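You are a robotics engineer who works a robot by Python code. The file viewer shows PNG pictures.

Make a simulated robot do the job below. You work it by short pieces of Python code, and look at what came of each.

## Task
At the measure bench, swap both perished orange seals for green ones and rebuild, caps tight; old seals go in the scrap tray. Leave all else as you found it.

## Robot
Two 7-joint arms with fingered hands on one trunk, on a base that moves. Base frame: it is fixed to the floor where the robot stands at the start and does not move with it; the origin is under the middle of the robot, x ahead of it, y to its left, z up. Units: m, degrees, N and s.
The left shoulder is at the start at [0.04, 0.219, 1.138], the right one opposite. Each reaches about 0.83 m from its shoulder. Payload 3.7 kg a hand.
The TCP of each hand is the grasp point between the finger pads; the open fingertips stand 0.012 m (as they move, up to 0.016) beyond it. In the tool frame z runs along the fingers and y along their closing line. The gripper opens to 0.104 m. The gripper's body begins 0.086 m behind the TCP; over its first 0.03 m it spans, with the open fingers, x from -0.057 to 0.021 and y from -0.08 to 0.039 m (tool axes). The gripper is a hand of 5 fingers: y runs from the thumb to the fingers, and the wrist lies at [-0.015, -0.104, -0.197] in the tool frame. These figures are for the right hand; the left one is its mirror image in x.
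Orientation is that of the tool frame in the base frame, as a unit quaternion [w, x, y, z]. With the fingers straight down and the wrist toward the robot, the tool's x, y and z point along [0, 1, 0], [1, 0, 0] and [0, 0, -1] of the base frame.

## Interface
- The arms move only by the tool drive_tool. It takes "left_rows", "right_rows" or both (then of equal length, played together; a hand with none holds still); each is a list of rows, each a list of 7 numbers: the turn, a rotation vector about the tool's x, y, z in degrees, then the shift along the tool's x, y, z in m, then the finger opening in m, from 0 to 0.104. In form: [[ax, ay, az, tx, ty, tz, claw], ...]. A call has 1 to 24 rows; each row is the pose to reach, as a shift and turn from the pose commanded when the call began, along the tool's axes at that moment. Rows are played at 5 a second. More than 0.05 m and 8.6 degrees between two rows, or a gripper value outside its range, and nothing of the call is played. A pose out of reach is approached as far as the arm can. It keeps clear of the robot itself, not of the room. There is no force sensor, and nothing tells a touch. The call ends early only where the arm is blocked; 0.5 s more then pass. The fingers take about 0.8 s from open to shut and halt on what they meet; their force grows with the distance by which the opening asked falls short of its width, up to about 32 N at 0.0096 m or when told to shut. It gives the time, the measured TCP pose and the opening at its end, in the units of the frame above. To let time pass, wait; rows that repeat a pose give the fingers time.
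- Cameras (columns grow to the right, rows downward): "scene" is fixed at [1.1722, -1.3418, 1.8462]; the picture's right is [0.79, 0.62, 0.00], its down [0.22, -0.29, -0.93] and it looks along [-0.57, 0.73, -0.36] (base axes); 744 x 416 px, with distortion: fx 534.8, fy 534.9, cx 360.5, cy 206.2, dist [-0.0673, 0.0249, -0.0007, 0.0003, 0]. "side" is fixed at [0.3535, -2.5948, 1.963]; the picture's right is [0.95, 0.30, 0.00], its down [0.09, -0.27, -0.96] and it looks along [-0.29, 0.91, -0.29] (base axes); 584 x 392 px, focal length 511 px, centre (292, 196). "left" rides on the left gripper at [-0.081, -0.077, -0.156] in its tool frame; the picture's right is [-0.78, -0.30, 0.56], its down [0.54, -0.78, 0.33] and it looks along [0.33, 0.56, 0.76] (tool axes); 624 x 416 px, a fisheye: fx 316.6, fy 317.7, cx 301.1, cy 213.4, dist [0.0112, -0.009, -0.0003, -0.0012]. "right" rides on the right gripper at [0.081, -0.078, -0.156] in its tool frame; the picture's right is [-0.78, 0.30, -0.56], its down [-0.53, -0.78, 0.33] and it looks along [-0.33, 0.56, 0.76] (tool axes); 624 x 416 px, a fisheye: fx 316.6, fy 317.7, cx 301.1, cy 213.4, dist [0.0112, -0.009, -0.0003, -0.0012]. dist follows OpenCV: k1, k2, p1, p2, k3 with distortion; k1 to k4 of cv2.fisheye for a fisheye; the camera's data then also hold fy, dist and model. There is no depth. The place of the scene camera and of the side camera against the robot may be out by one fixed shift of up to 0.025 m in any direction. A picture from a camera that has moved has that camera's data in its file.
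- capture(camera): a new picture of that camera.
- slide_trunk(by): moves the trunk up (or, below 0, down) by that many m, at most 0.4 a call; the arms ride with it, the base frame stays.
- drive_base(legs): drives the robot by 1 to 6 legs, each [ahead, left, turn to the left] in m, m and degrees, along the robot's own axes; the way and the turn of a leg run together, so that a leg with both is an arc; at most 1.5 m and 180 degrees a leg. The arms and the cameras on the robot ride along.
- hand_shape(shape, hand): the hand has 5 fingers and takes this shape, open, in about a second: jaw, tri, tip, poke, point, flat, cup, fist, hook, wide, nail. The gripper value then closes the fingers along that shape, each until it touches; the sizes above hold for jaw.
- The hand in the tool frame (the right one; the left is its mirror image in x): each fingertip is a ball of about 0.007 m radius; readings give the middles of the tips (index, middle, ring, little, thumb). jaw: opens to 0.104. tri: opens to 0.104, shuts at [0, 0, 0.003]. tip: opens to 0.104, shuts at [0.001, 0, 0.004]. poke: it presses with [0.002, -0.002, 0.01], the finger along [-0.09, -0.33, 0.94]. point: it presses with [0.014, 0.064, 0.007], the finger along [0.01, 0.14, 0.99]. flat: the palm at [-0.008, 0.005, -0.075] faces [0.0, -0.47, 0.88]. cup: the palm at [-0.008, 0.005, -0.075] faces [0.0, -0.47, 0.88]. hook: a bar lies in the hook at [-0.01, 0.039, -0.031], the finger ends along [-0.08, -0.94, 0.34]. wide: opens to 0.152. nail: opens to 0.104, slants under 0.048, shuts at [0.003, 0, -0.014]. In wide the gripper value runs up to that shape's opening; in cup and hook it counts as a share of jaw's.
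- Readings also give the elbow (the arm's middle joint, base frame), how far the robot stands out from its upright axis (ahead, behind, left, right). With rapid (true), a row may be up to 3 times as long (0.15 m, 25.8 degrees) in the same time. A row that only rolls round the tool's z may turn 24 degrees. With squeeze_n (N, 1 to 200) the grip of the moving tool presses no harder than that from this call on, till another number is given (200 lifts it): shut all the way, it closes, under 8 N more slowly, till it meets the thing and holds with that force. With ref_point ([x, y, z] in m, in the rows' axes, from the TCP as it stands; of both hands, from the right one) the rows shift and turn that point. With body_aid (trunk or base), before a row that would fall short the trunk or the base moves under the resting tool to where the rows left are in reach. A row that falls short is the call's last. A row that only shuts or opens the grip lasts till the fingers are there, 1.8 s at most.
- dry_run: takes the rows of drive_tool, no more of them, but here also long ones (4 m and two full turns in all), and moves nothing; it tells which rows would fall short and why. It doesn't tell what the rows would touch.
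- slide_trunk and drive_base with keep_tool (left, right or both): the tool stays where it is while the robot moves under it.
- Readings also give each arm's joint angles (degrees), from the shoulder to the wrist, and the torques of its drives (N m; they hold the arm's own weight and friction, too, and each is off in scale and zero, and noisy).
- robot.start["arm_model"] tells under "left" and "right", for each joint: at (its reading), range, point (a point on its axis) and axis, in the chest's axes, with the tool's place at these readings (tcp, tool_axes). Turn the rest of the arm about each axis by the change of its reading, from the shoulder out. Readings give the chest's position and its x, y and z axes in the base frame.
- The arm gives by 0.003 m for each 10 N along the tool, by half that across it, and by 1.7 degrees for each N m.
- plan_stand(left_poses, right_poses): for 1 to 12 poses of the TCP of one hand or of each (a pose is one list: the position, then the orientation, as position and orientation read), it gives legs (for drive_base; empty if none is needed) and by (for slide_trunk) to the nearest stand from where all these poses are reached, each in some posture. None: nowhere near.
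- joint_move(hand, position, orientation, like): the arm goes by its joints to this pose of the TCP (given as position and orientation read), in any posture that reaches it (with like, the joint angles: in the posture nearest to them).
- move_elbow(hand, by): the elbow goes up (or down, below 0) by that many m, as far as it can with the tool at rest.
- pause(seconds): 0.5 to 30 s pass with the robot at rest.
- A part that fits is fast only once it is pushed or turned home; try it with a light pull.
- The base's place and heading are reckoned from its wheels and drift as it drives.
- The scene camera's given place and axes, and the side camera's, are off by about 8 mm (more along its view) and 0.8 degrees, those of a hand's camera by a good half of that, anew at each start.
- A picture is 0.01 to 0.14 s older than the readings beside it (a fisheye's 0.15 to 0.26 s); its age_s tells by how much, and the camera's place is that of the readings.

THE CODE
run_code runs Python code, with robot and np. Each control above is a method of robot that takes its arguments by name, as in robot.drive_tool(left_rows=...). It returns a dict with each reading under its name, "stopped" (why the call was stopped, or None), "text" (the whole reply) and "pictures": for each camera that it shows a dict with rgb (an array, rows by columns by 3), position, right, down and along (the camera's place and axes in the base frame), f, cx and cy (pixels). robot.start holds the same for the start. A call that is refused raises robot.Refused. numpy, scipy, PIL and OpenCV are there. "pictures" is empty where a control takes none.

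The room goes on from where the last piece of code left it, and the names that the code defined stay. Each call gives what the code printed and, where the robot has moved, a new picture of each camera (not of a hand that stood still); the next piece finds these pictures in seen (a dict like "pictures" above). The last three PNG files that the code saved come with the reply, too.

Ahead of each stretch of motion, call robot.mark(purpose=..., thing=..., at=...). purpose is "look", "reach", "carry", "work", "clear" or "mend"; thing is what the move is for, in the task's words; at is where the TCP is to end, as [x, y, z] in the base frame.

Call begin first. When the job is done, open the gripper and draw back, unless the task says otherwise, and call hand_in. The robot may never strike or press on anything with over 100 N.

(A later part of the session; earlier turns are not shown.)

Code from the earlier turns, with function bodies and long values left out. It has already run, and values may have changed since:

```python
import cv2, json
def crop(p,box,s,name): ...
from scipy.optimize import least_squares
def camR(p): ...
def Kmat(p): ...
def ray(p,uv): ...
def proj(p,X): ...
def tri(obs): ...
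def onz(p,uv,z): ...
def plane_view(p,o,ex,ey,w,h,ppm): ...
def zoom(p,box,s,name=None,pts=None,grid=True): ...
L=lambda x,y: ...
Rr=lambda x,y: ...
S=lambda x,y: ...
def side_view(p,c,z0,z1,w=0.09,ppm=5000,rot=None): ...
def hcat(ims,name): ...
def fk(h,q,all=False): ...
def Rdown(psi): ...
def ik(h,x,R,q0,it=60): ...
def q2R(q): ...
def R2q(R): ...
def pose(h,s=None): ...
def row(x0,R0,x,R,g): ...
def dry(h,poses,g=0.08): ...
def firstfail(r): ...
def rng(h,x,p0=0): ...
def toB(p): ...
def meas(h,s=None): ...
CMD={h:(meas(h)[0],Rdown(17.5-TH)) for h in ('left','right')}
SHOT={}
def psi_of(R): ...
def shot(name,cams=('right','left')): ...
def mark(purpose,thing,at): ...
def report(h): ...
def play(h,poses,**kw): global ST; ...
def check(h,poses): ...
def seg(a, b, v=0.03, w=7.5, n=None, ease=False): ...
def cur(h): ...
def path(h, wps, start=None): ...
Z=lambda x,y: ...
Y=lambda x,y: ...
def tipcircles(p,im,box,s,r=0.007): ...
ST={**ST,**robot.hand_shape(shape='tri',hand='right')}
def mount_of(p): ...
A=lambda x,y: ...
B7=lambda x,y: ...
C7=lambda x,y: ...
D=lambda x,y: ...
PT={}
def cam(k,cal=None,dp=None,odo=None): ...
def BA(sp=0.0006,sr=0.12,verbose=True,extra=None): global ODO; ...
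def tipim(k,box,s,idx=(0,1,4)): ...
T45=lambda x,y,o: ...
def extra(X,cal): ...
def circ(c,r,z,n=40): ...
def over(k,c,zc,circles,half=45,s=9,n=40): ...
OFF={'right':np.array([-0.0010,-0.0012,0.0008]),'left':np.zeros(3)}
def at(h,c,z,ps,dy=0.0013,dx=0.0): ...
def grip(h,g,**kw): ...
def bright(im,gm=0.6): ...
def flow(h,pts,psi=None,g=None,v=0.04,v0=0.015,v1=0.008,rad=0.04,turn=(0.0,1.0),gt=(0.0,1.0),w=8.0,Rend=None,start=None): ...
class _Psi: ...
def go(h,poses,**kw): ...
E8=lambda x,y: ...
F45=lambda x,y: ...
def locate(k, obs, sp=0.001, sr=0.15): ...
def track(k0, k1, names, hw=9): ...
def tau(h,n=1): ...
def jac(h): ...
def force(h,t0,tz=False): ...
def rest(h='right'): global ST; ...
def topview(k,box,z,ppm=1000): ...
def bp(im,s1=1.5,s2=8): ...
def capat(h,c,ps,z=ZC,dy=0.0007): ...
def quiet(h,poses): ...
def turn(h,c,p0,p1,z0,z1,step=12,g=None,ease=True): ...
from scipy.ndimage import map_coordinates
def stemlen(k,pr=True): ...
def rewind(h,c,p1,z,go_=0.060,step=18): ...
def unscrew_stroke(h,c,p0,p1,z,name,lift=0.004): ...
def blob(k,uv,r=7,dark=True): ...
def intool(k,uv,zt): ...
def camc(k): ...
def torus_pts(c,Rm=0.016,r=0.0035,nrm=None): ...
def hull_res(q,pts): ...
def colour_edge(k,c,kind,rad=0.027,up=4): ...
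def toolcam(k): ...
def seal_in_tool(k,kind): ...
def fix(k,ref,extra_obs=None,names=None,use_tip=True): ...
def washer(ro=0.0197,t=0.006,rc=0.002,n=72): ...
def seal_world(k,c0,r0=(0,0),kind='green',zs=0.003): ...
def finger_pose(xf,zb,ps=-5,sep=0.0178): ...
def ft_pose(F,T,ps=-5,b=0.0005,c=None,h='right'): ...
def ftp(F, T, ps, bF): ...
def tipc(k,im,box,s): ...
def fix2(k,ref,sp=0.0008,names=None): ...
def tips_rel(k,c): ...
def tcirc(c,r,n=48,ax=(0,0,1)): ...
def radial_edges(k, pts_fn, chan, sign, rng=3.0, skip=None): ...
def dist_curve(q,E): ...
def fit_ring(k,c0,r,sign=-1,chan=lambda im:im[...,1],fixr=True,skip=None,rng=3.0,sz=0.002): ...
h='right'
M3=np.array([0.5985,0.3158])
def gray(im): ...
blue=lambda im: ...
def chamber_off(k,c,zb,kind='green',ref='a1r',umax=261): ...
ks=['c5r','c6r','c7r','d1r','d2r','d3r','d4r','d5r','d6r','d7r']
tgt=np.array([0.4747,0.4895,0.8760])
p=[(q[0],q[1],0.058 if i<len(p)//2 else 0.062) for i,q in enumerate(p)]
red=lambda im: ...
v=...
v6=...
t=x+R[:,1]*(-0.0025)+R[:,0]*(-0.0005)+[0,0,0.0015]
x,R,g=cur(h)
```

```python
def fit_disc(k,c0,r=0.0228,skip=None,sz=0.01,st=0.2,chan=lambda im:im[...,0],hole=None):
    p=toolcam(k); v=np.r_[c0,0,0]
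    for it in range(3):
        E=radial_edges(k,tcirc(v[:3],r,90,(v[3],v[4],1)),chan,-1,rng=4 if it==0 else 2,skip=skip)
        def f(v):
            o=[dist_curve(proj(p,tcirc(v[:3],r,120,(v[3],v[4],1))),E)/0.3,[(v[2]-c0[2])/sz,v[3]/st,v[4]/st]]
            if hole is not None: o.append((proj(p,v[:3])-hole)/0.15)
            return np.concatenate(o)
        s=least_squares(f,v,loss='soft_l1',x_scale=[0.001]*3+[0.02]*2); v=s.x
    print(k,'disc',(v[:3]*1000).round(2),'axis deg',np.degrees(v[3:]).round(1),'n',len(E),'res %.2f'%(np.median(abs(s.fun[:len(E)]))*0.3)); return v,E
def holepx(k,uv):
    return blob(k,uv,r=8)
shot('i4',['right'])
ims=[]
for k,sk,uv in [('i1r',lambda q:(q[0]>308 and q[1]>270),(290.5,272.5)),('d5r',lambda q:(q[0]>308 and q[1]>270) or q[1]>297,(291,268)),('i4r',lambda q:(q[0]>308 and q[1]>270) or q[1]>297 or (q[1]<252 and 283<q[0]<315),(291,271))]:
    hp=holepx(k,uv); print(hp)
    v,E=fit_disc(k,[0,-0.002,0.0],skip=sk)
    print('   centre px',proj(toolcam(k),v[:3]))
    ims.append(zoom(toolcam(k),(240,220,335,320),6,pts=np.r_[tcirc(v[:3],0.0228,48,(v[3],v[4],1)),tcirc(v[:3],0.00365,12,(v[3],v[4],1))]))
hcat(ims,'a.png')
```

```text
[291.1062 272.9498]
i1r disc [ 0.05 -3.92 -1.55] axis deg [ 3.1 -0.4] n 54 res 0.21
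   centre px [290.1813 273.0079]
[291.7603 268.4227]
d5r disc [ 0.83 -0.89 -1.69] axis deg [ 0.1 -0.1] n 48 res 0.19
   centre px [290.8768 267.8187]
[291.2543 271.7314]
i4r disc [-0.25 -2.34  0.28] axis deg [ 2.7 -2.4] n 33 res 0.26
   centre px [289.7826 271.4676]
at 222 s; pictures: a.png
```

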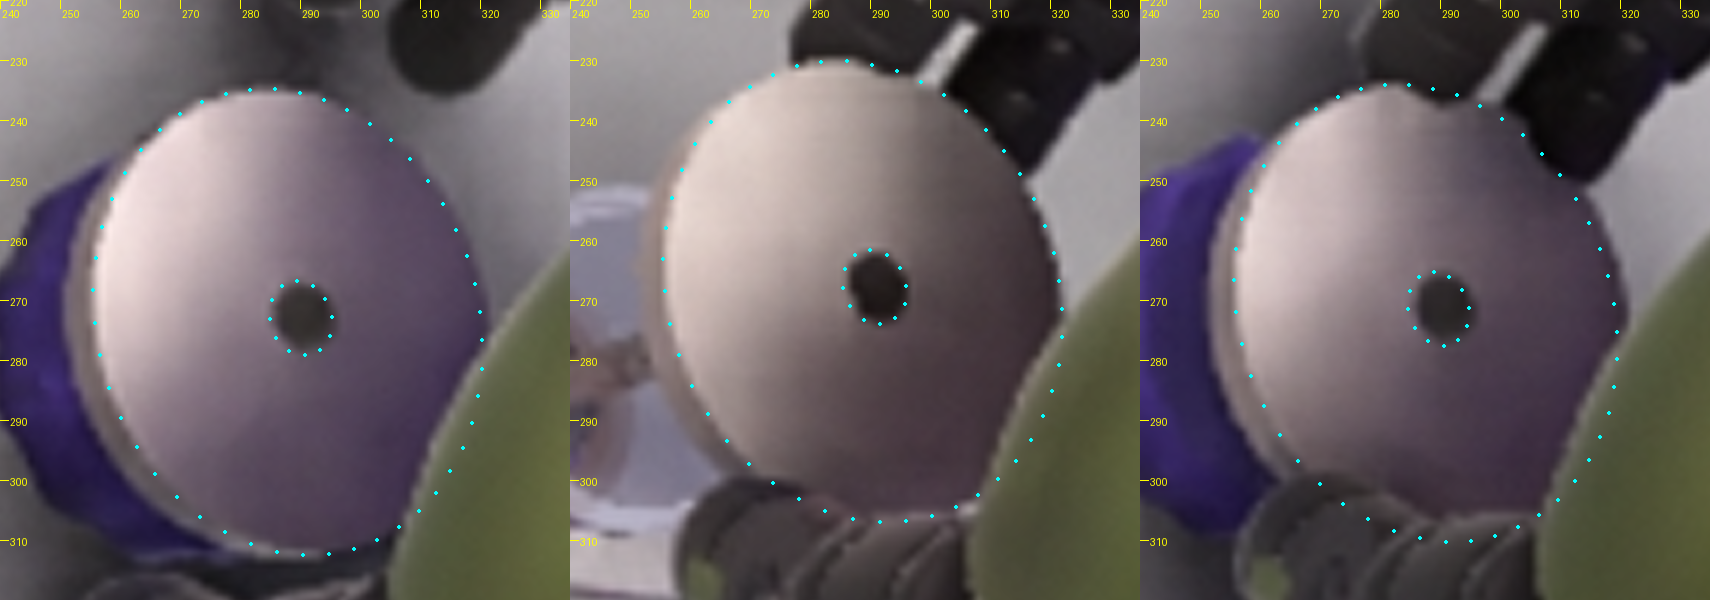

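```python
def dark_centre(k,uv,r=8):
    # centre of a dark round hole on a shaded face: ellipse through radial edges
    im=SHOT[k]['rgb'].astype(float).sum(2); c=np.array(uv,float)
    for it in range(3):
        P=[]
        for a in np.linspace(0,2*np.pi,36,endpoint=False):
            s=np.arange(2.5,r+0.01,0.1); q=c+s[:,None]*[np.cos(a),np.sin(a)]
            v=map_coordinates(im,[q[:,1],q[:,0]],order=3); P.append(q[np.argmax(np.gradient(v))])
        (cx,cy),(w_,h_),an=cv2.fitEllipse(np.array(P,np.float32)); c=np.array([cx,cy])
    return c,(round(w_,1),round(h_,1))
for k,uv in [('d5r',(291,268)),('d6r',(291,268)),('i1r',(291,272.5)),('i4r',(291,271))]: print(k,dark_centre(k,uv))
for k,sk in [('d3r',lambda q:(q[0]>308 and q[1]>250)),('d4r',lambda q:(q[0]>308 and q[1]>250) or q[1]>297 or (q[1]<252 and 283<q[0]<315))]:
    x_,R_=fix2(k,'a1r')
    v,E=fit_ring(k,[0.001,-0.001,x_[2]-0.978],0.0228,sign=-1,chan=lambda im:im[...,0],fixr=False,sz=0.00001,rng=4,skip=sk)
    print('  disc centre',x_+R_@v[:3])
x_,R_=fix2('d5r','a1r'); 
for k,sk in [('d5r',lambda q:(q[0]>308 and q[1]>270) or q[1]>297),('i1r',lambda q:(q[0]>308 and q[1]>270)),('i4r',lambda q:(q[0]>308 and q[1]>270) or q[1]>297 or (q[1]<252 and 283<q[0]<315))]:
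    v,E=fit_ring(k,[0.001,-0.001,0.0],0.0230,sign=-1,chan=lambda im:im[...,0],fixr=True,sz=0.05,rng=4,skip=sk)
```

```text
d5r (array([291.3284, 267.9203]), (9.6, 12.0))
d6r (array([290.9601, 268.2209]), (9.9, 11.7))
i1r (array([290.7566, 272.8005]), (10.0, 11.4))
i4r (array([290.8981, 271.3822]), (9.6, 11.1))
d3r 8 true [0.5997 0.3149 0.9774] true-cmd [ 0.7 -1.  -0.7]
d3r ring [-0.46 -1.28 -0.64 23.52] n 28 res 0.13
  disc centre [0.5983 0.3149 0.978 ]
d4r 7 true [0.5989 0.3155 0.9789] true-cmd [-0.1 -0.5  0.8]
d4r ring [-0.47  0.88  0.91 23.23] n 27 res 0.18
  disc centre [0.5995 0.3147 0.978 ]
d5r 8 true [0.5978 0.3143 1.0232] true-cmd [-1.2 -1.7 -0.9]
d5r ring [ 0.14 -0.06 -0.15 23.  ] n 38 res 0.19
i1r ring [-1.14 -2.75  0.26 23.  ] n 40 res 0.19
i4r ring [-2.44  0.55  5.24 23.  ] n 25 res 0.37
at 222 s; pictures: none, as the robot has not moved
```

```python
print(ST['right_fingertips'])
HD=intool('i4r',(290.9,271.4),0.003); print(HD, intool('d5r',(291.3,267.9),0.0009))
x,R,g=cur(h)
OFF[h]=np.array([0.0001,-0.0004,-0.0003])
tgt=np.r_[M3,1.0225]-R[:,0]*HD[0]-R[:,1]*HD[1]-OFF[h]; print(tgt)
p1=flow(h,[[x[0],x[1],0.94],[0.515,0.41,1.035],[tgt[0],tgt[1],1.042],tgt],v=0.04,v0=0.01,v1=0.004,rad=0.04)
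if go(h,p1):
    rest(); shot('i5',['right'])
    fix2('i5r','a1r')
    zoom(SHOT['i5r'],(195,215,345,325),8,'a.png')
```

```text
[[0.0094, 0.0243, 0.0042], [-0.0093, 0.0248, 0.0042], [-0.0247, -0.0068, -0.0645], [-0.0357, -0.0064, -0.0701], [0.0, -0.0279, 0.0023]]
[-0.0022 -0.0006  0.003 ] [-0.0007  0.0005  0.0009]
[0.5998 0.3181 1.0228]
right t 224.9 stopped None meas [0.6008 0.3184 1.0233] psi -20.1 d(mm) [1.  0.3 0.5] dR [ 0.    0.26 -0.07] gap 0.0366
  q [109.1, 32.3, -97.4, 104.9, -110.6, 89.7, -88.4] tau [12.24, 0.27, 4.11, -0.93, -1.29, 0.04, 0.09] chest z 1.1334
right t 225.4 stopped None meas [0.6011 0.3181 1.0234] psi -20.1 d(mm) [ 1.3 -0.   0.6] dR [-0.1   0.21 -0.07] gap 0.0366
  q [109.1, 32.3, -97.5, 104.8, -110.6, 89.6, -88.4] tau [11.97, 0.26, 4.11, -1.19, -1.18, 0.07, 0.02] chest z 1.1334
i5r 8 true [0.6002 0.3184 1.0229] true-cmd [0.5 0.3 0.1]
at 225 s; pictures: scene, right, side, a.png
```

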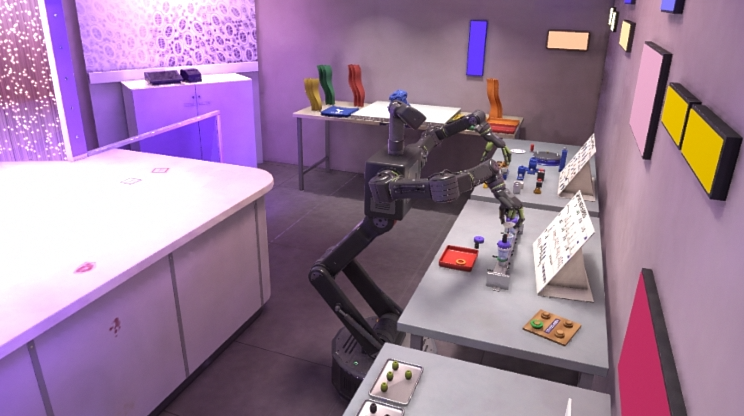

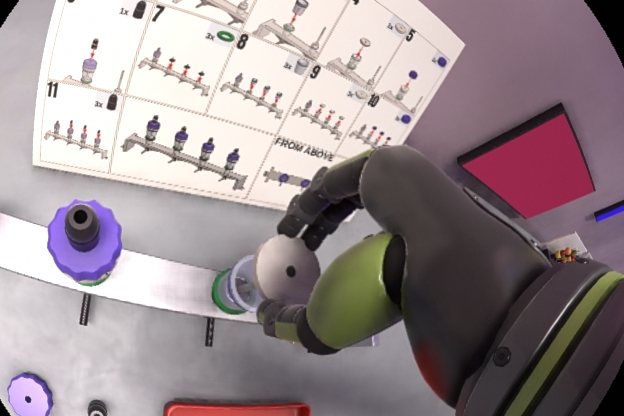

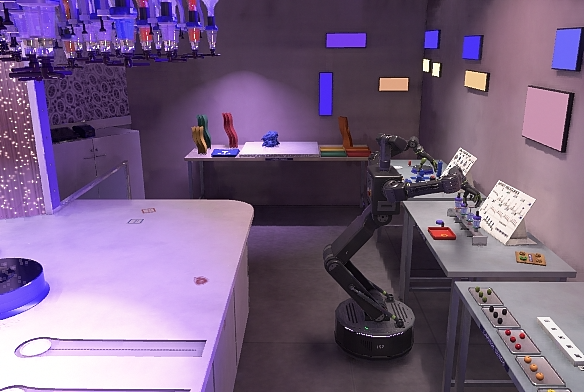

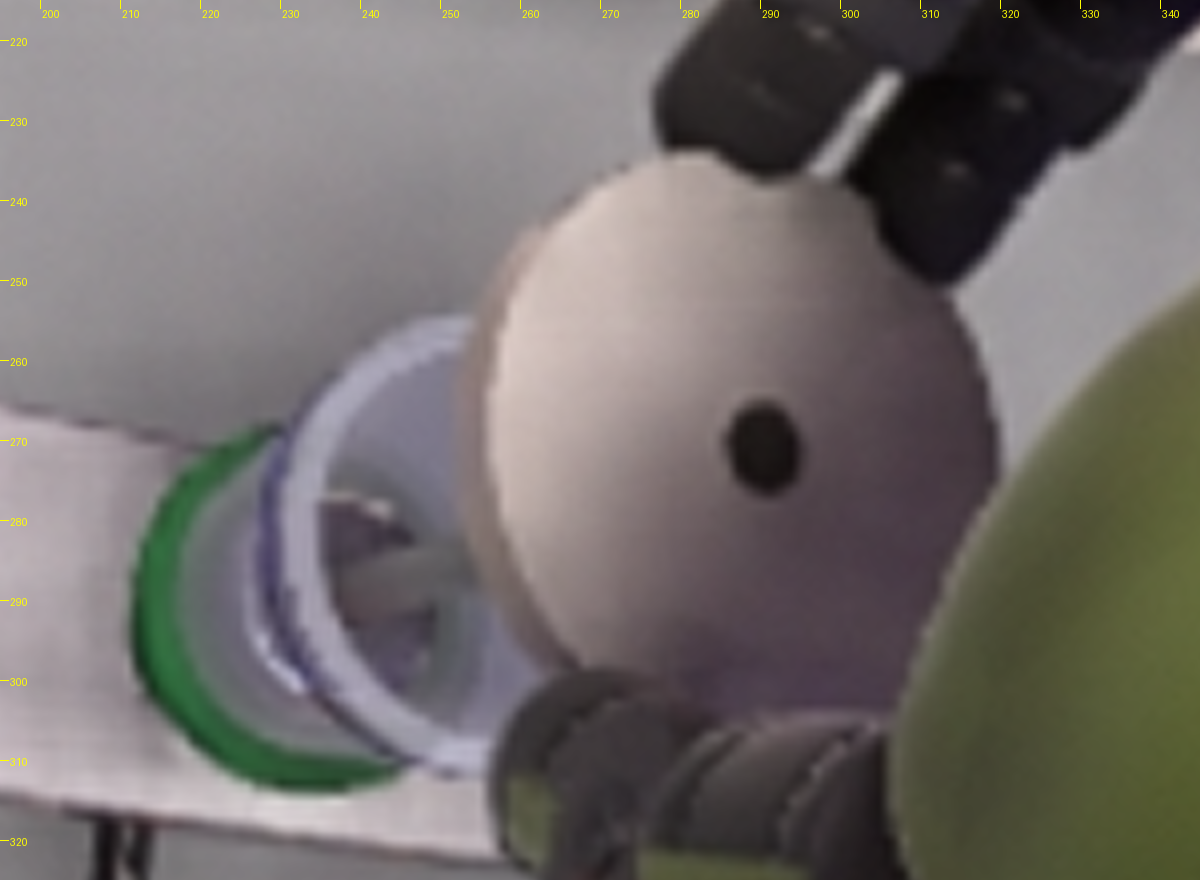

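```python
k='i5r'
print(ST['right_fingertips'])
hp,_=dark_centre(k,(290.5,271)); print(hp,_)
sk=lambda q:(q[0]>308 and q[1]>274) or q[1]>297 or (q[1]<252 and 283<q[0]<315)
def edges2(k,v,r):
    # left side: bright face against its own rim; right side: dark face against the background
    C=tcirc(v[:3],r,90,(v[3],v[4],1))
    E1=radial_edges(k,C,lambda im:im[...,0],-1,rng=2.5,skip=lambda q:sk(q) or q[0]>284)
    E2=radial_edges(k,C,lambda im:im[...,1],+1,rng=2.5,skip=lambda q:sk(q) or q[0]<310)
    return np.concatenate([e for e in (E1,E2) if len(e)]),len(E1),len(E2)
def fit_disc2(k,v,r,hp,lev=False):
    p=toolcam(k); v=np.array(v,float)
    for it in range(3):
        E,n1,n2=edges2(k,v,r)
        f=lambda v:np.r_[dist_curve(proj(p,tcirc(v[:3],r,120,(v[3],v[4],1))),E)/0.25,(proj(p,v[:3])-hp)/0.15,v[3:]/(0.001 if lev else 0.2)]
        s=least_squares(f,v,loss='soft_l1',x_scale=[0.001]*3+[0.02]*2); v=s.x
    print(k,'disc',(v[:3]*1000).round(2),'axis deg',np.degrees(v[3:]).round(1),n1,n2,'res %.2f'%(np.std(s.fun[:len(E)])*0.25)); return v
ims=[]
for kk,uv in [('d5r',(291,268)),('i1r',(291,272.5)),('i4r',(291,271)),('i5r',(290.5,271))]:
    hp,_=dark_centre(kk,uv); v=fit_disc2(kk,np.r_[intool(kk,hp,0.001),0,0],0.0231,hp)
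    ims.append(zoom(toolcam(kk),(245,225,330,315),5,pts=tcirc(v[:3],0.0231,48,(v[3],v[4],1))))
hcat(ims,'a.png')
x_,R_=cam(k)['tool']; print('hole world',x_+R_@v[:3])
fix(k,'a1r'); x_,R_=cam(k)['tool']; print('hole world',x_+R_@v[:3])
vs,Es=fit_ring(k,R_.T@(np.r_[M3,0.927]-x_),0.0194,sign=-1,chan=lambda im:im[...,1]-im[...,0],fixr=True,sz=0.00001,rng=3,skip=lambda q:q[0]>240 or (q[1]<275 and q[0]>226)); print('seal',x_+R_@vs[:3])
```

```text
[[0.0094, 0.0243, 0.0042], [-0.0093, 0.0248, 0.0042], [-0.0256, -0.0054, -0.0649], [-0.0369, -0.0049, -0.0714], [0.0, -0.0279, 0.0023]]
[290.4351 270.9736] (8.8, 12.0)
d5r disc [ 0.17 -0.33 -0.45] axis deg [ 0.5 -0.6] 32 10 res 0.31
i1r disc [-1.12 -2.81  0.21] axis deg [ 0.8 -0.4] 30 9 res 0.22
i4r disc [-0.81 -2.04  0.03] axis deg [ 0.6 -1.7] 30 9 res 0.50
i5r disc [-2.09 -0.24  3.78] axis deg [2.3 0.8] 30 10 res 0.45
hole world [0.5993 0.3165 1.0191]
i5r n 11 true [0.6003 0.3184 1.023 ] true-cmd [0.6 0.3 0.2] dR [ 0.    0.31 -0.13] rms 0.17 {}
hole world [0.5994 0.3165 1.0192]
i5r ring [-3.08 -0.23 95.98 19.4 ] n 36 res 0.19
seal [0.5985 0.3156 0.927 ]
at 225 s; pictures: a.png
```

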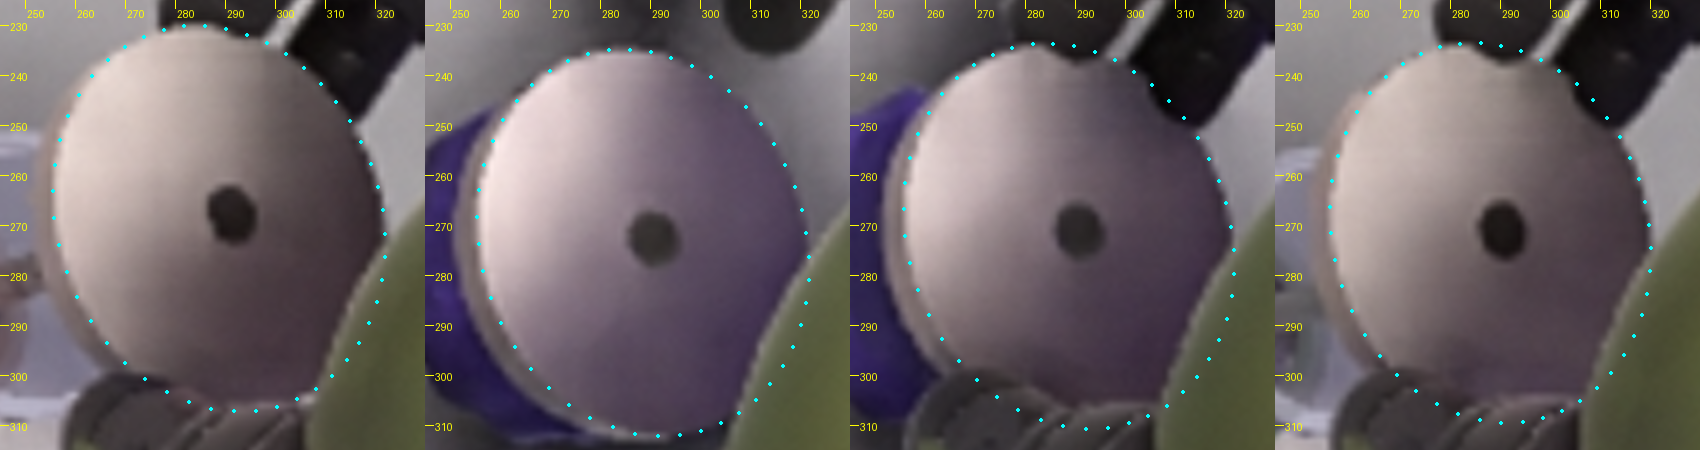

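```python
x,R,g=cur(h)
t=x+[-0.0005,-0.0010,-0.0028]
t2=t+[0,0,-0.0055]
play(h,seg((x,R,g),(t,R,g),n=2)+seg((t,R,g),(t2,R,g),n=5))
rest(); shot('i6',['right']); x_,R_=fix('i6r','a1r')
hp,_=dark_centre('i6r',(290.5,271)); print(hp,_, 'hole world',x_+R_@intool('i6r',hp,0.003), 'stem tip px',proj(cam('i6r'),PT['stem3']))
zoom(SHOT['i6r'],(195,215,345,325),8,'a.png')
```

```text
right t 227.1 stopped None meas [0.5994 0.3151 1.0157] psi -20.1 d(mm) [ 0.2 -2.   1.2] dR [-0.1   0.21 -0.07] gap 0.0366
  q [108.5, 32.7, -97.9, 105.6, -111.4, 89.3, -87.8] tau [12.06, 0.01, 4.13, -0.92, -1.21, 0.06, 0.08] chest z 1.1334
right t 227.6 stopped None meas [0.5992 0.3153 1.0158] psi -20.1 d(mm) [-0.1 -1.8  1.3] dR [-0.1   0.21 -0.07] gap 0.0368
  q [108.5, 32.7, -97.9, 105.6, -111.4, 89.3, -87.8] tau [12.22, -0.35, 4.2, -1.1, -1.14, 0.15, 0.0] chest z 1.1334
i6r n 11 true [0.5994 0.3167 1.0157] true-cmd [ 0.1 -0.4  1.2] dR [ 0.01  0.3  -0.13] rms 0.19 {}
[291.0524 271.6167] (9.6, 11.3) hole world [0.5979 0.3147 1.0128] stem tip px [286.1969 271.2088]
at 228 s; pictures: scene, right, side, a.png
```

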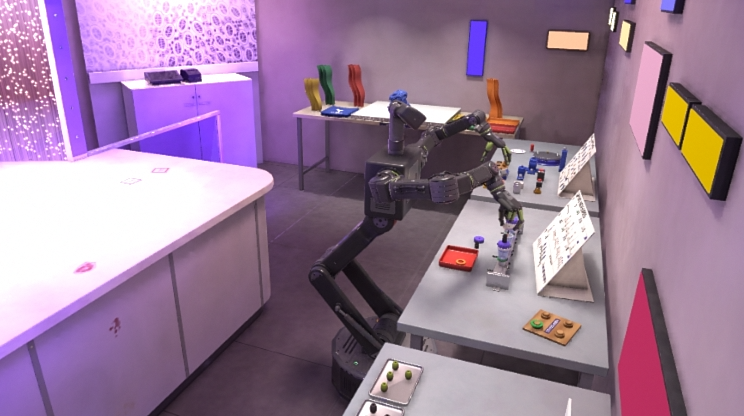

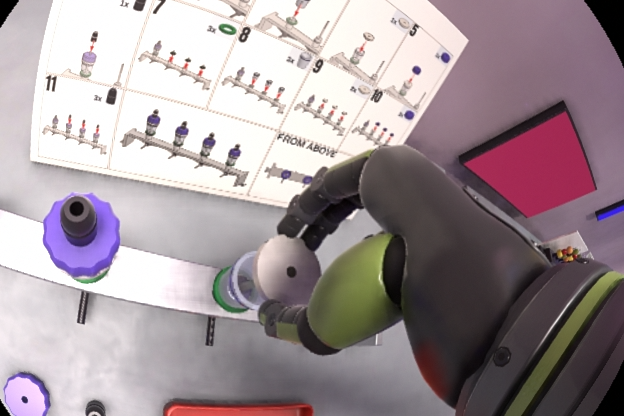

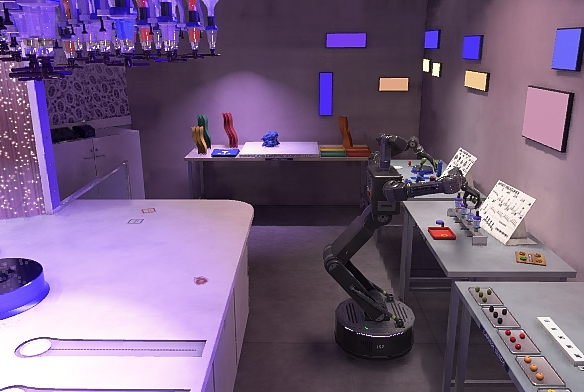

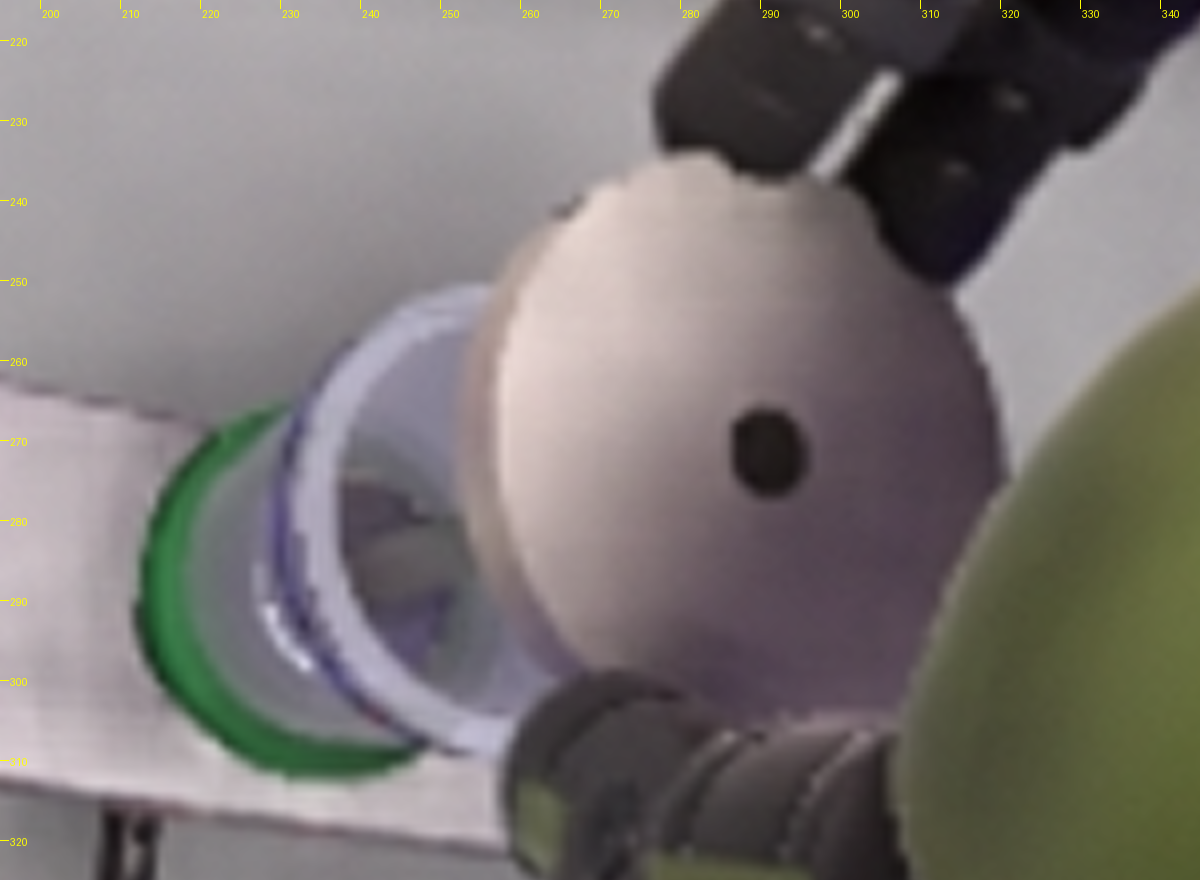

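```python
x,R,g=cur(h)
t=x+[0.0004,0.0012,-0.0003]
t2=t+[0,0,-0.004]
play(h,seg((x,R,g),(t,R,g),n=2)+seg((t,R,g),(t2,R,g),n=4))
rest(); shot('i7',['right']); x_,R_=fix('i7r','a1r')
hp,_=dark_centre('i7r',(290.5,271)); print(hp,_, 'hole world',x_+R_@intool('i7r',hp,0.003), 'stem tip px',proj(cam('i7r'),PT['stem3']))
zoom(SHOT['i7r'],(195,215,345,325),8,'a.png')
```

```text
right t 229.1 stopped None meas [0.6    0.317  1.0107] psi -20.1 d(mm) [ 0.4 -1.2  0.5] dR [-0.1   0.21 -0.07] gap 0.0357
  q [108.0, 32.6, -98.2, 105.7, -112.0, 88.9, -87.4] tau [11.99, 0.27, 4.12, -1.11, -1.27, 0.07, 0.02] chest z 1.1334
right t 229.6 stopped None meas [0.6001 0.3171 1.0108] psi -20.1 d(mm) [ 0.4 -1.2  0.6] dR [-0.1   0.21 -0.07] gap 0.0357
  q [108.0, 32.6, -98.2, 105.7, -112.0, 88.9, -87.4] tau [12.45, -0.01, 4.14, -1.04, -1.23, 0.12, 0.03] chest z 1.1334
i7r n 11 true [0.5999 0.3169 1.0104] true-cmd [ 0.2 -1.4  0.2] dR [-0.03  0.3  -0.13] rms 0.15 {}
[290.7724 271.3352] (9.9, 12.6) hole world [0.5985 0.3151 1.0074] stem tip px [291.1057 270.4345]
at 230 s; pictures: scene, right, side, a.png
```

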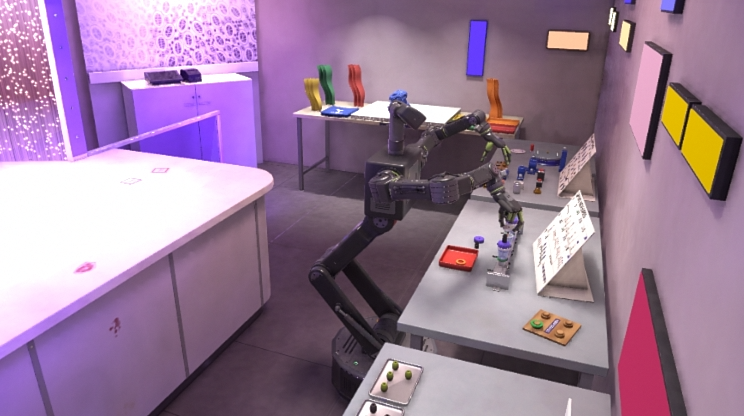

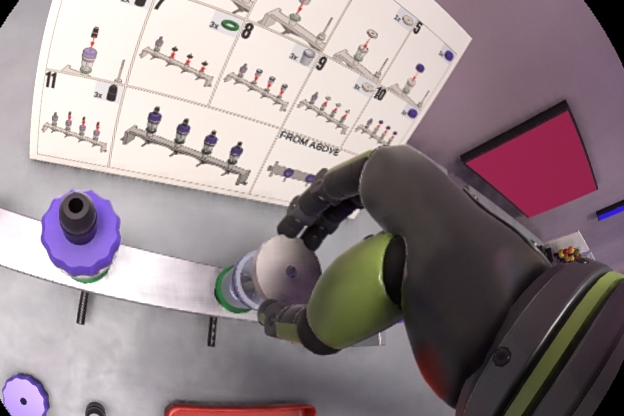

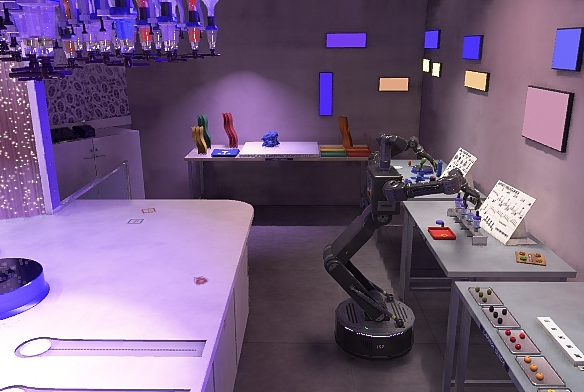

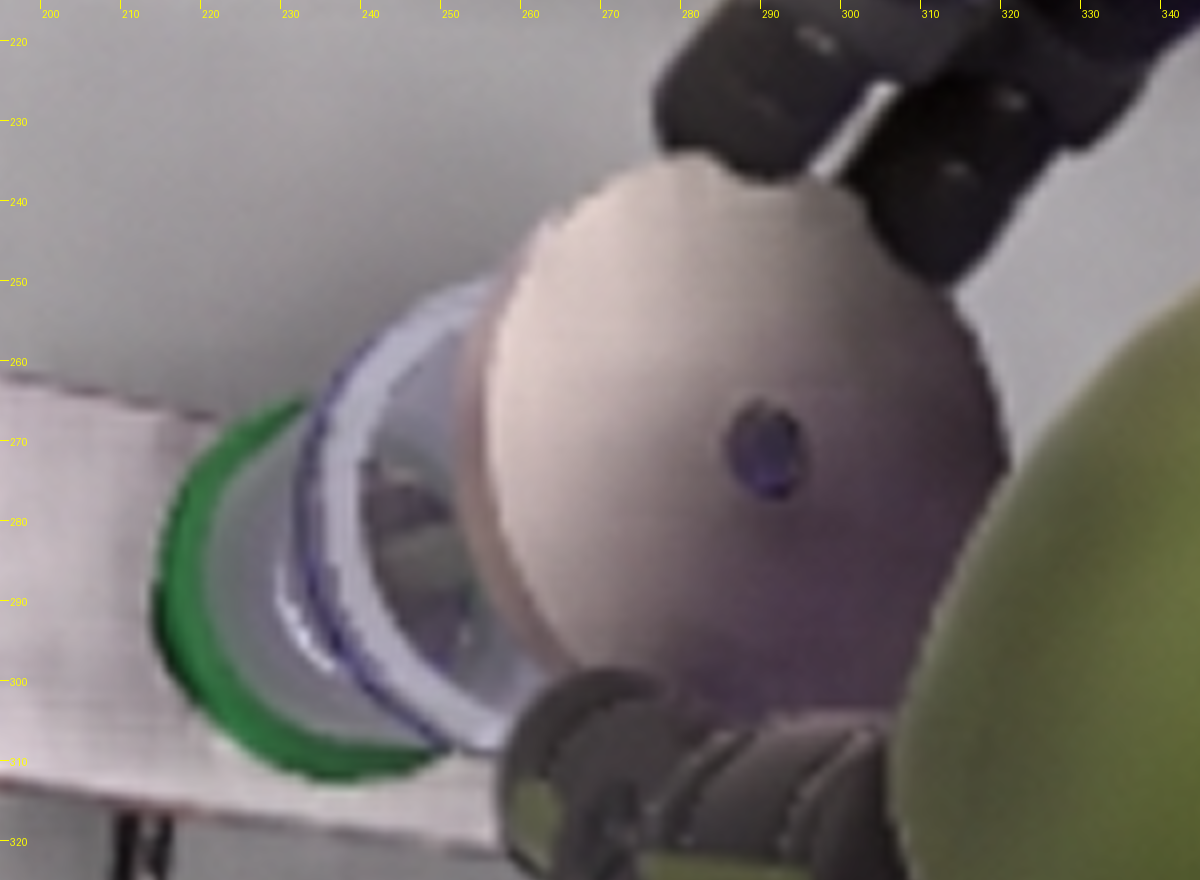

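```python
x,R,g=cur(h)
t=np.array([x[0]-0.0001,x[1]-0.0002,0.9785])
play(h,flow(h,[t],v=0.007,v0=0.003,v1=0.002))
shot('i8',['right'])
dz=meas(h)[0][2]-CMD[h][0][2]
if dz<0.003:
    mark('clear','cream disc',t+[0,0,0.05])
    grip(h,0.062)
rest(); shot('i9',['right']); fix2('i9r','a1r')
hcat([zoom(SHOT[k],(220,220,350,320),5) for k in ['i8r','i9r','d3r']],'a.png')
```

```text
right t 231.1 stopped None meas [0.5999 0.3165 0.9813] psi -20.1 d(mm) [ 0.3 -1.6  2.8] dR [-0.16 -0.2  -0.07] gap 0.0358
  q [105.1, 32.8, -99.9, 107.0, -115.5, 87.2, -84.9] tau [9.91, -0.8, 2.95, -0.41, -0.15, 0.15, 0.0] chest z 1.1322
right t 232.6 stopped None meas [0.5985 0.3155 0.9793] psi -20.1 d(mm) [-1.1 -2.6  0.8] dR [-0.1   0.21 -0.07] gap 0.0629
  q [104.9, 32.8, -100.1, 107.0, -115.5, 87.1, -84.9] tau [12.12, 0.46, 4.19, -0.87, -1.17, 0.14, 0.04] chest z 1.1321
  tips [[0.0086, 0.0377, 0.0042], [-0.0094, 0.0379, 0.0044], [-0.0001, -0.0386, 0.0031]]
right t 233.1 stopped None meas [0.5985 0.3154 0.9793] psi -20.1 d(mm) [-1.1 -2.6  0.8] dR [-0.1   0.21 -0.07] gap 0.0629
  q [104.9, 32.8, -100.1, 107.0, -115.5, 87.1, -84.9] tau [12.19, 0.23, 4.24, -0.88, -1.16, 0.14, 0.03] chest z 1.1321
i9r 8 true [0.5992 0.3165 0.9786] true-cmd [-0.3 -1.6  0.1]
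at 233 s; pictures: scene, right, side, a.png
```

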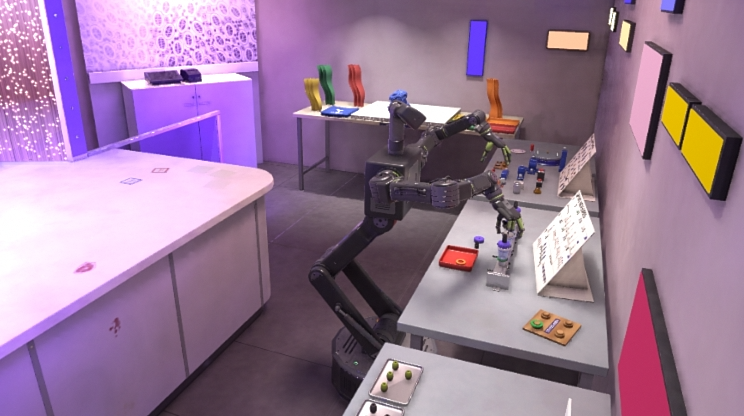

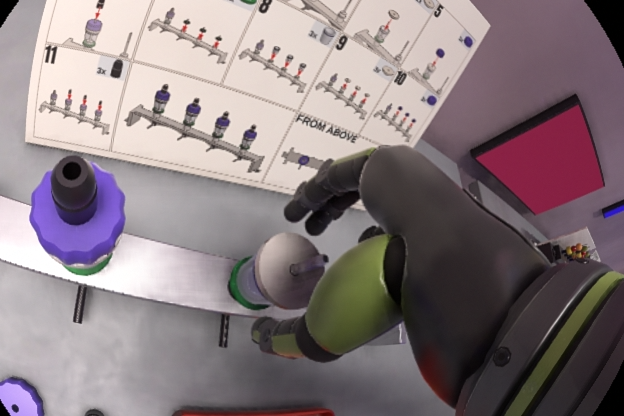

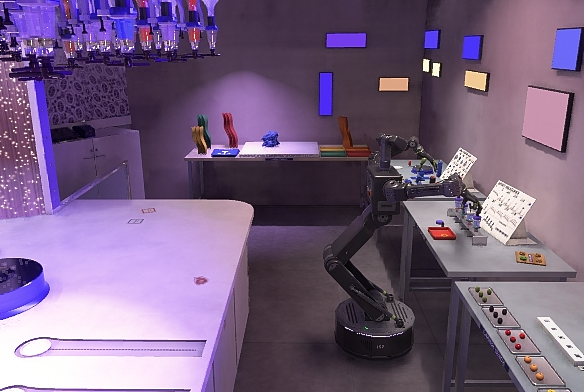

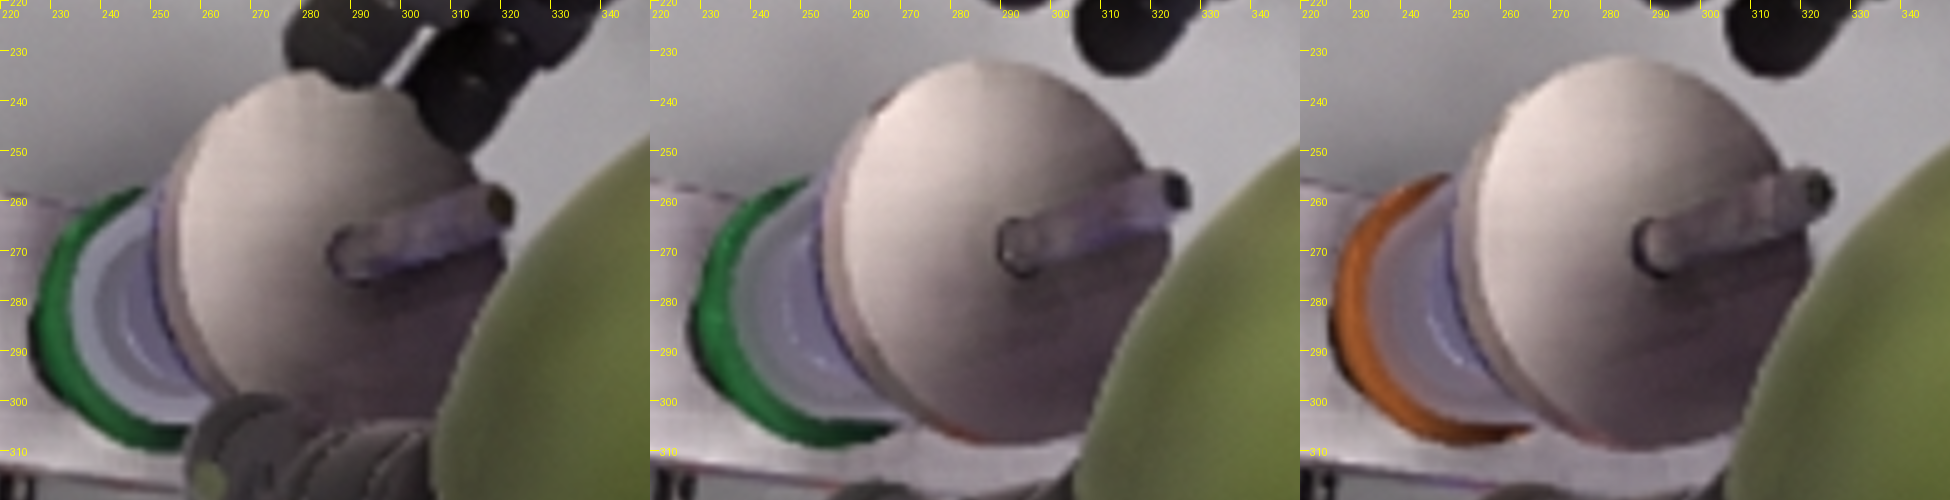

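```python
x,R,g=cur(h)
hp,_=dark_centre('i7r',(23.5,401),r=5); print(hp,onz(cam('i7r'),hp,0.868))
tgt=np.array([0.4730,0.4902,0.8630])
mark('reach','purple cap',tgt)
p=flow(h,[[x[0],x[1],1.045],[0.505,0.42,1.02],[tgt[0],tgt[1],0.94],tgt],v=0.045,v0=0.01,v1=0.004,rad=0.03)
if go(h,p):
    rest(); shot('j1',['right'])
    hp,_=dark_centre('j1r',(298,268)); print(hp,_,intool('j1r',hp,meas(h)[0][2]-0.868))
hcat([zoom(SHOT[k],(230,210,350,330),6) for k in ['j1r','d1r']],'a.png')
```

```text
[ 22.9898 400.9074] [0.4734 0.4886 0.868 ]
right t 236.3 stopped None meas [0.4731 0.4887 0.8642] psi -20.1 d(mm) [ 0.1 -1.5  1.2] dR [-0.1   0.21 -0.07] gap 0.0629
  q [96.2, -0.2, -108.7, 109.2, -118.6, 94.6, -47.9] tau [11.31, 1.45, 3.58, -0.2, -1.01, 0.5, 0.03] chest z 1.1333
right t 236.8 stopped None meas [0.4731 0.4885 0.864 ] psi -20.1 d(mm) [ 0.1 -1.7  1. ] dR [-0.1   0.21 -0.07] gap 0.0629
  q [96.1, -0.2, -108.7, 109.3, -118.6, 94.6, -47.9] tau [11.15, 1.55, 3.81, -0.21, -0.87, 0.55, 0.02] chest z 1.1333
[293.9212 265.4583] (9.2, 9.6) [ 0.0006  0.0003 -0.004 ]
at 237 s; pictures: scene, right, side, a.png
```

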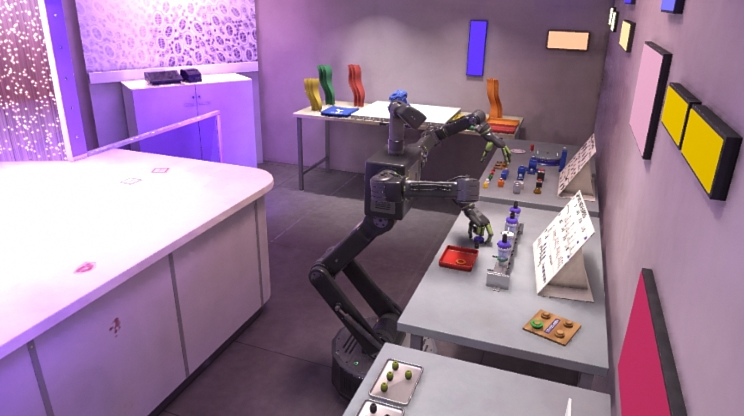

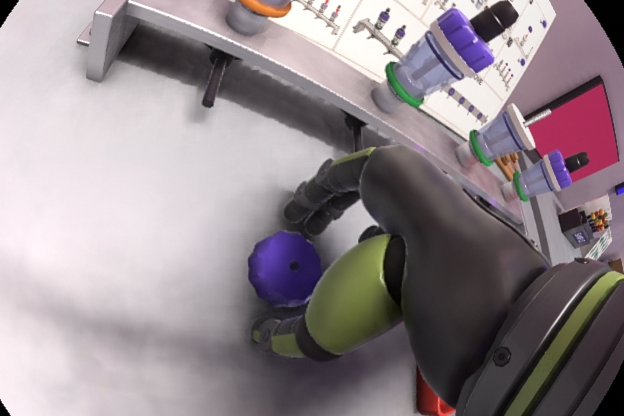

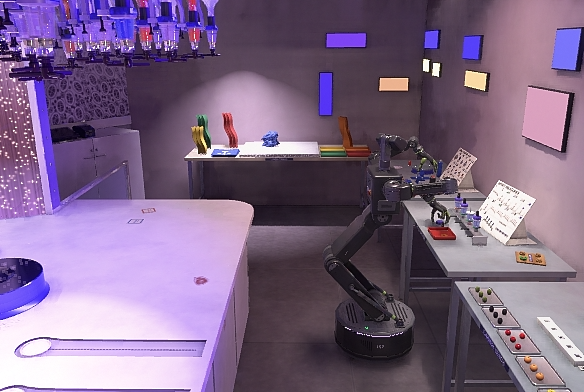

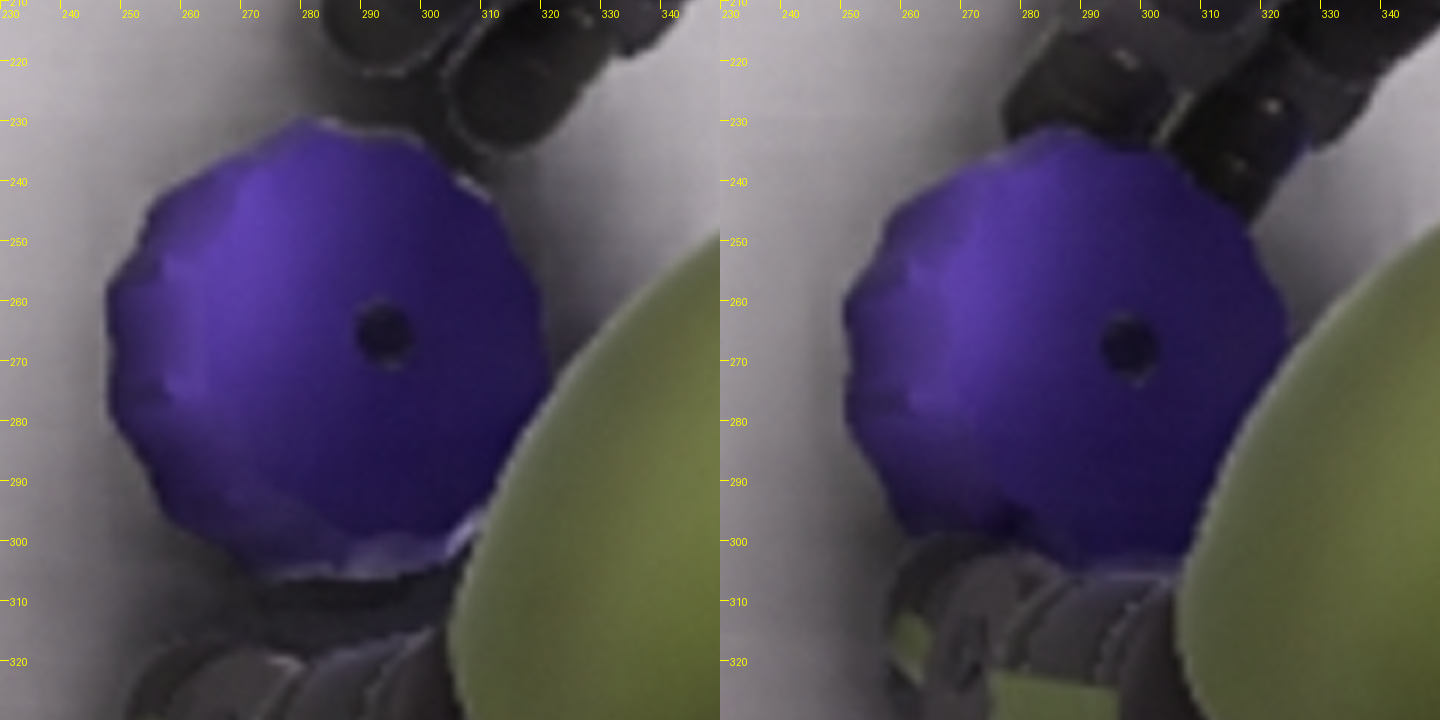

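```python
grip(h,0.0,squeeze_n=20)
shot('j2',['right'])
hp,_=dark_centre('j2r',(294,266)); HC=intool('j2r',hp,-0.004); print(hp,HC)
x,R,g=cur(h)
OFF[h]=np.array([0.0003,-0.0003,0.0003])
tgt=np.r_[0.5985,0.3157,1.0275]-R[:,0]*HC[0]-R[:,1]*HC[1]-OFF[h]; print(tgt)
mark('carry','purple cap',np.r_[tgt[:2],0.995])
p1=flow(h,[[x[0],x[1],0.93],[0.515,0.41,1.04],[tgt[0],tgt[1],1.048],tgt],v=0.04,v0=0.006,v1=0.004,rad=0.04)
if go(h,p1):
    rest(); shot('j3',['right'])
    x_,R_=fix('j3r','a1r')
    hp,_=dark_centre('j3r',(294,266)); HC=intool('j3r',hp,-0.004); print(hp,HC,'hole world',x_+R_@HC)
    hcat([zoom(SHOT[k],(205,210,345,330),6) for k in ['j2r','j3r']],'a.png')
```

```text
right t 238.3 stopped None meas [0.4731 0.4885 0.8641] psi -20.1 d(mm) [ 0.1 -1.7  1.1] dR [-0.1   0.21 -0.07] gap 0.0377
  q [96.2, -0.2, -108.7, 109.3, -118.5, 94.6, -47.9] tau [10.91, 0.84, 3.71, -0.26, -0.95, 0.56, 0.05] chest z 1.1333
  tips [[0.0097, 0.0232, 0.004], [-0.0079, 0.0242, 0.0047], [-0.0007, -0.0293, 0.0027]]
[293.107  269.4698] [ 0.0002 -0.0022 -0.004 ]
[0.6002 0.315  1.0272]
right t 241.6 stopped None meas [0.6006 0.314  1.029 ] psi -20.1 d(mm) [ 0.4 -1.   1.8] dR [-0.1   0.21 -0.07] gap 0.0354
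  q [110.0, 32.9, -97.5, 104.9, -109.9, 89.6, -89.1] tau [11.82, 0.22, 4.02, -1.32, -1.27, 0.03, 0.0] chest z 1.1327
right t 242.1 stopped None meas [0.6005 0.3138 1.0289] psi -20.1 d(mm) [ 0.3 -1.3  1.7] dR [-0.1   0.21 -0.07] gap 0.0348
  q [110.0, 32.9, -97.5, 104.9, -109.9, 89.6, -89.1] tau [12.24, -0.33, 4.2, -1.13, -1.2, 0.09, 0.04] chest z 1.1327
j3r n 11 true [0.6003 0.3138 1.0291] true-cmd [ 0.1 -1.2  1.9] dR [-0.    0.28 -0.12] rms 0.16 {}
[293.6581 270.5938] [-0.0003 -0.0026 -0.004 ] hole world [0.5977 0.3144 1.0331]
at 242 s; pictures: scene, right, side, a.png
```

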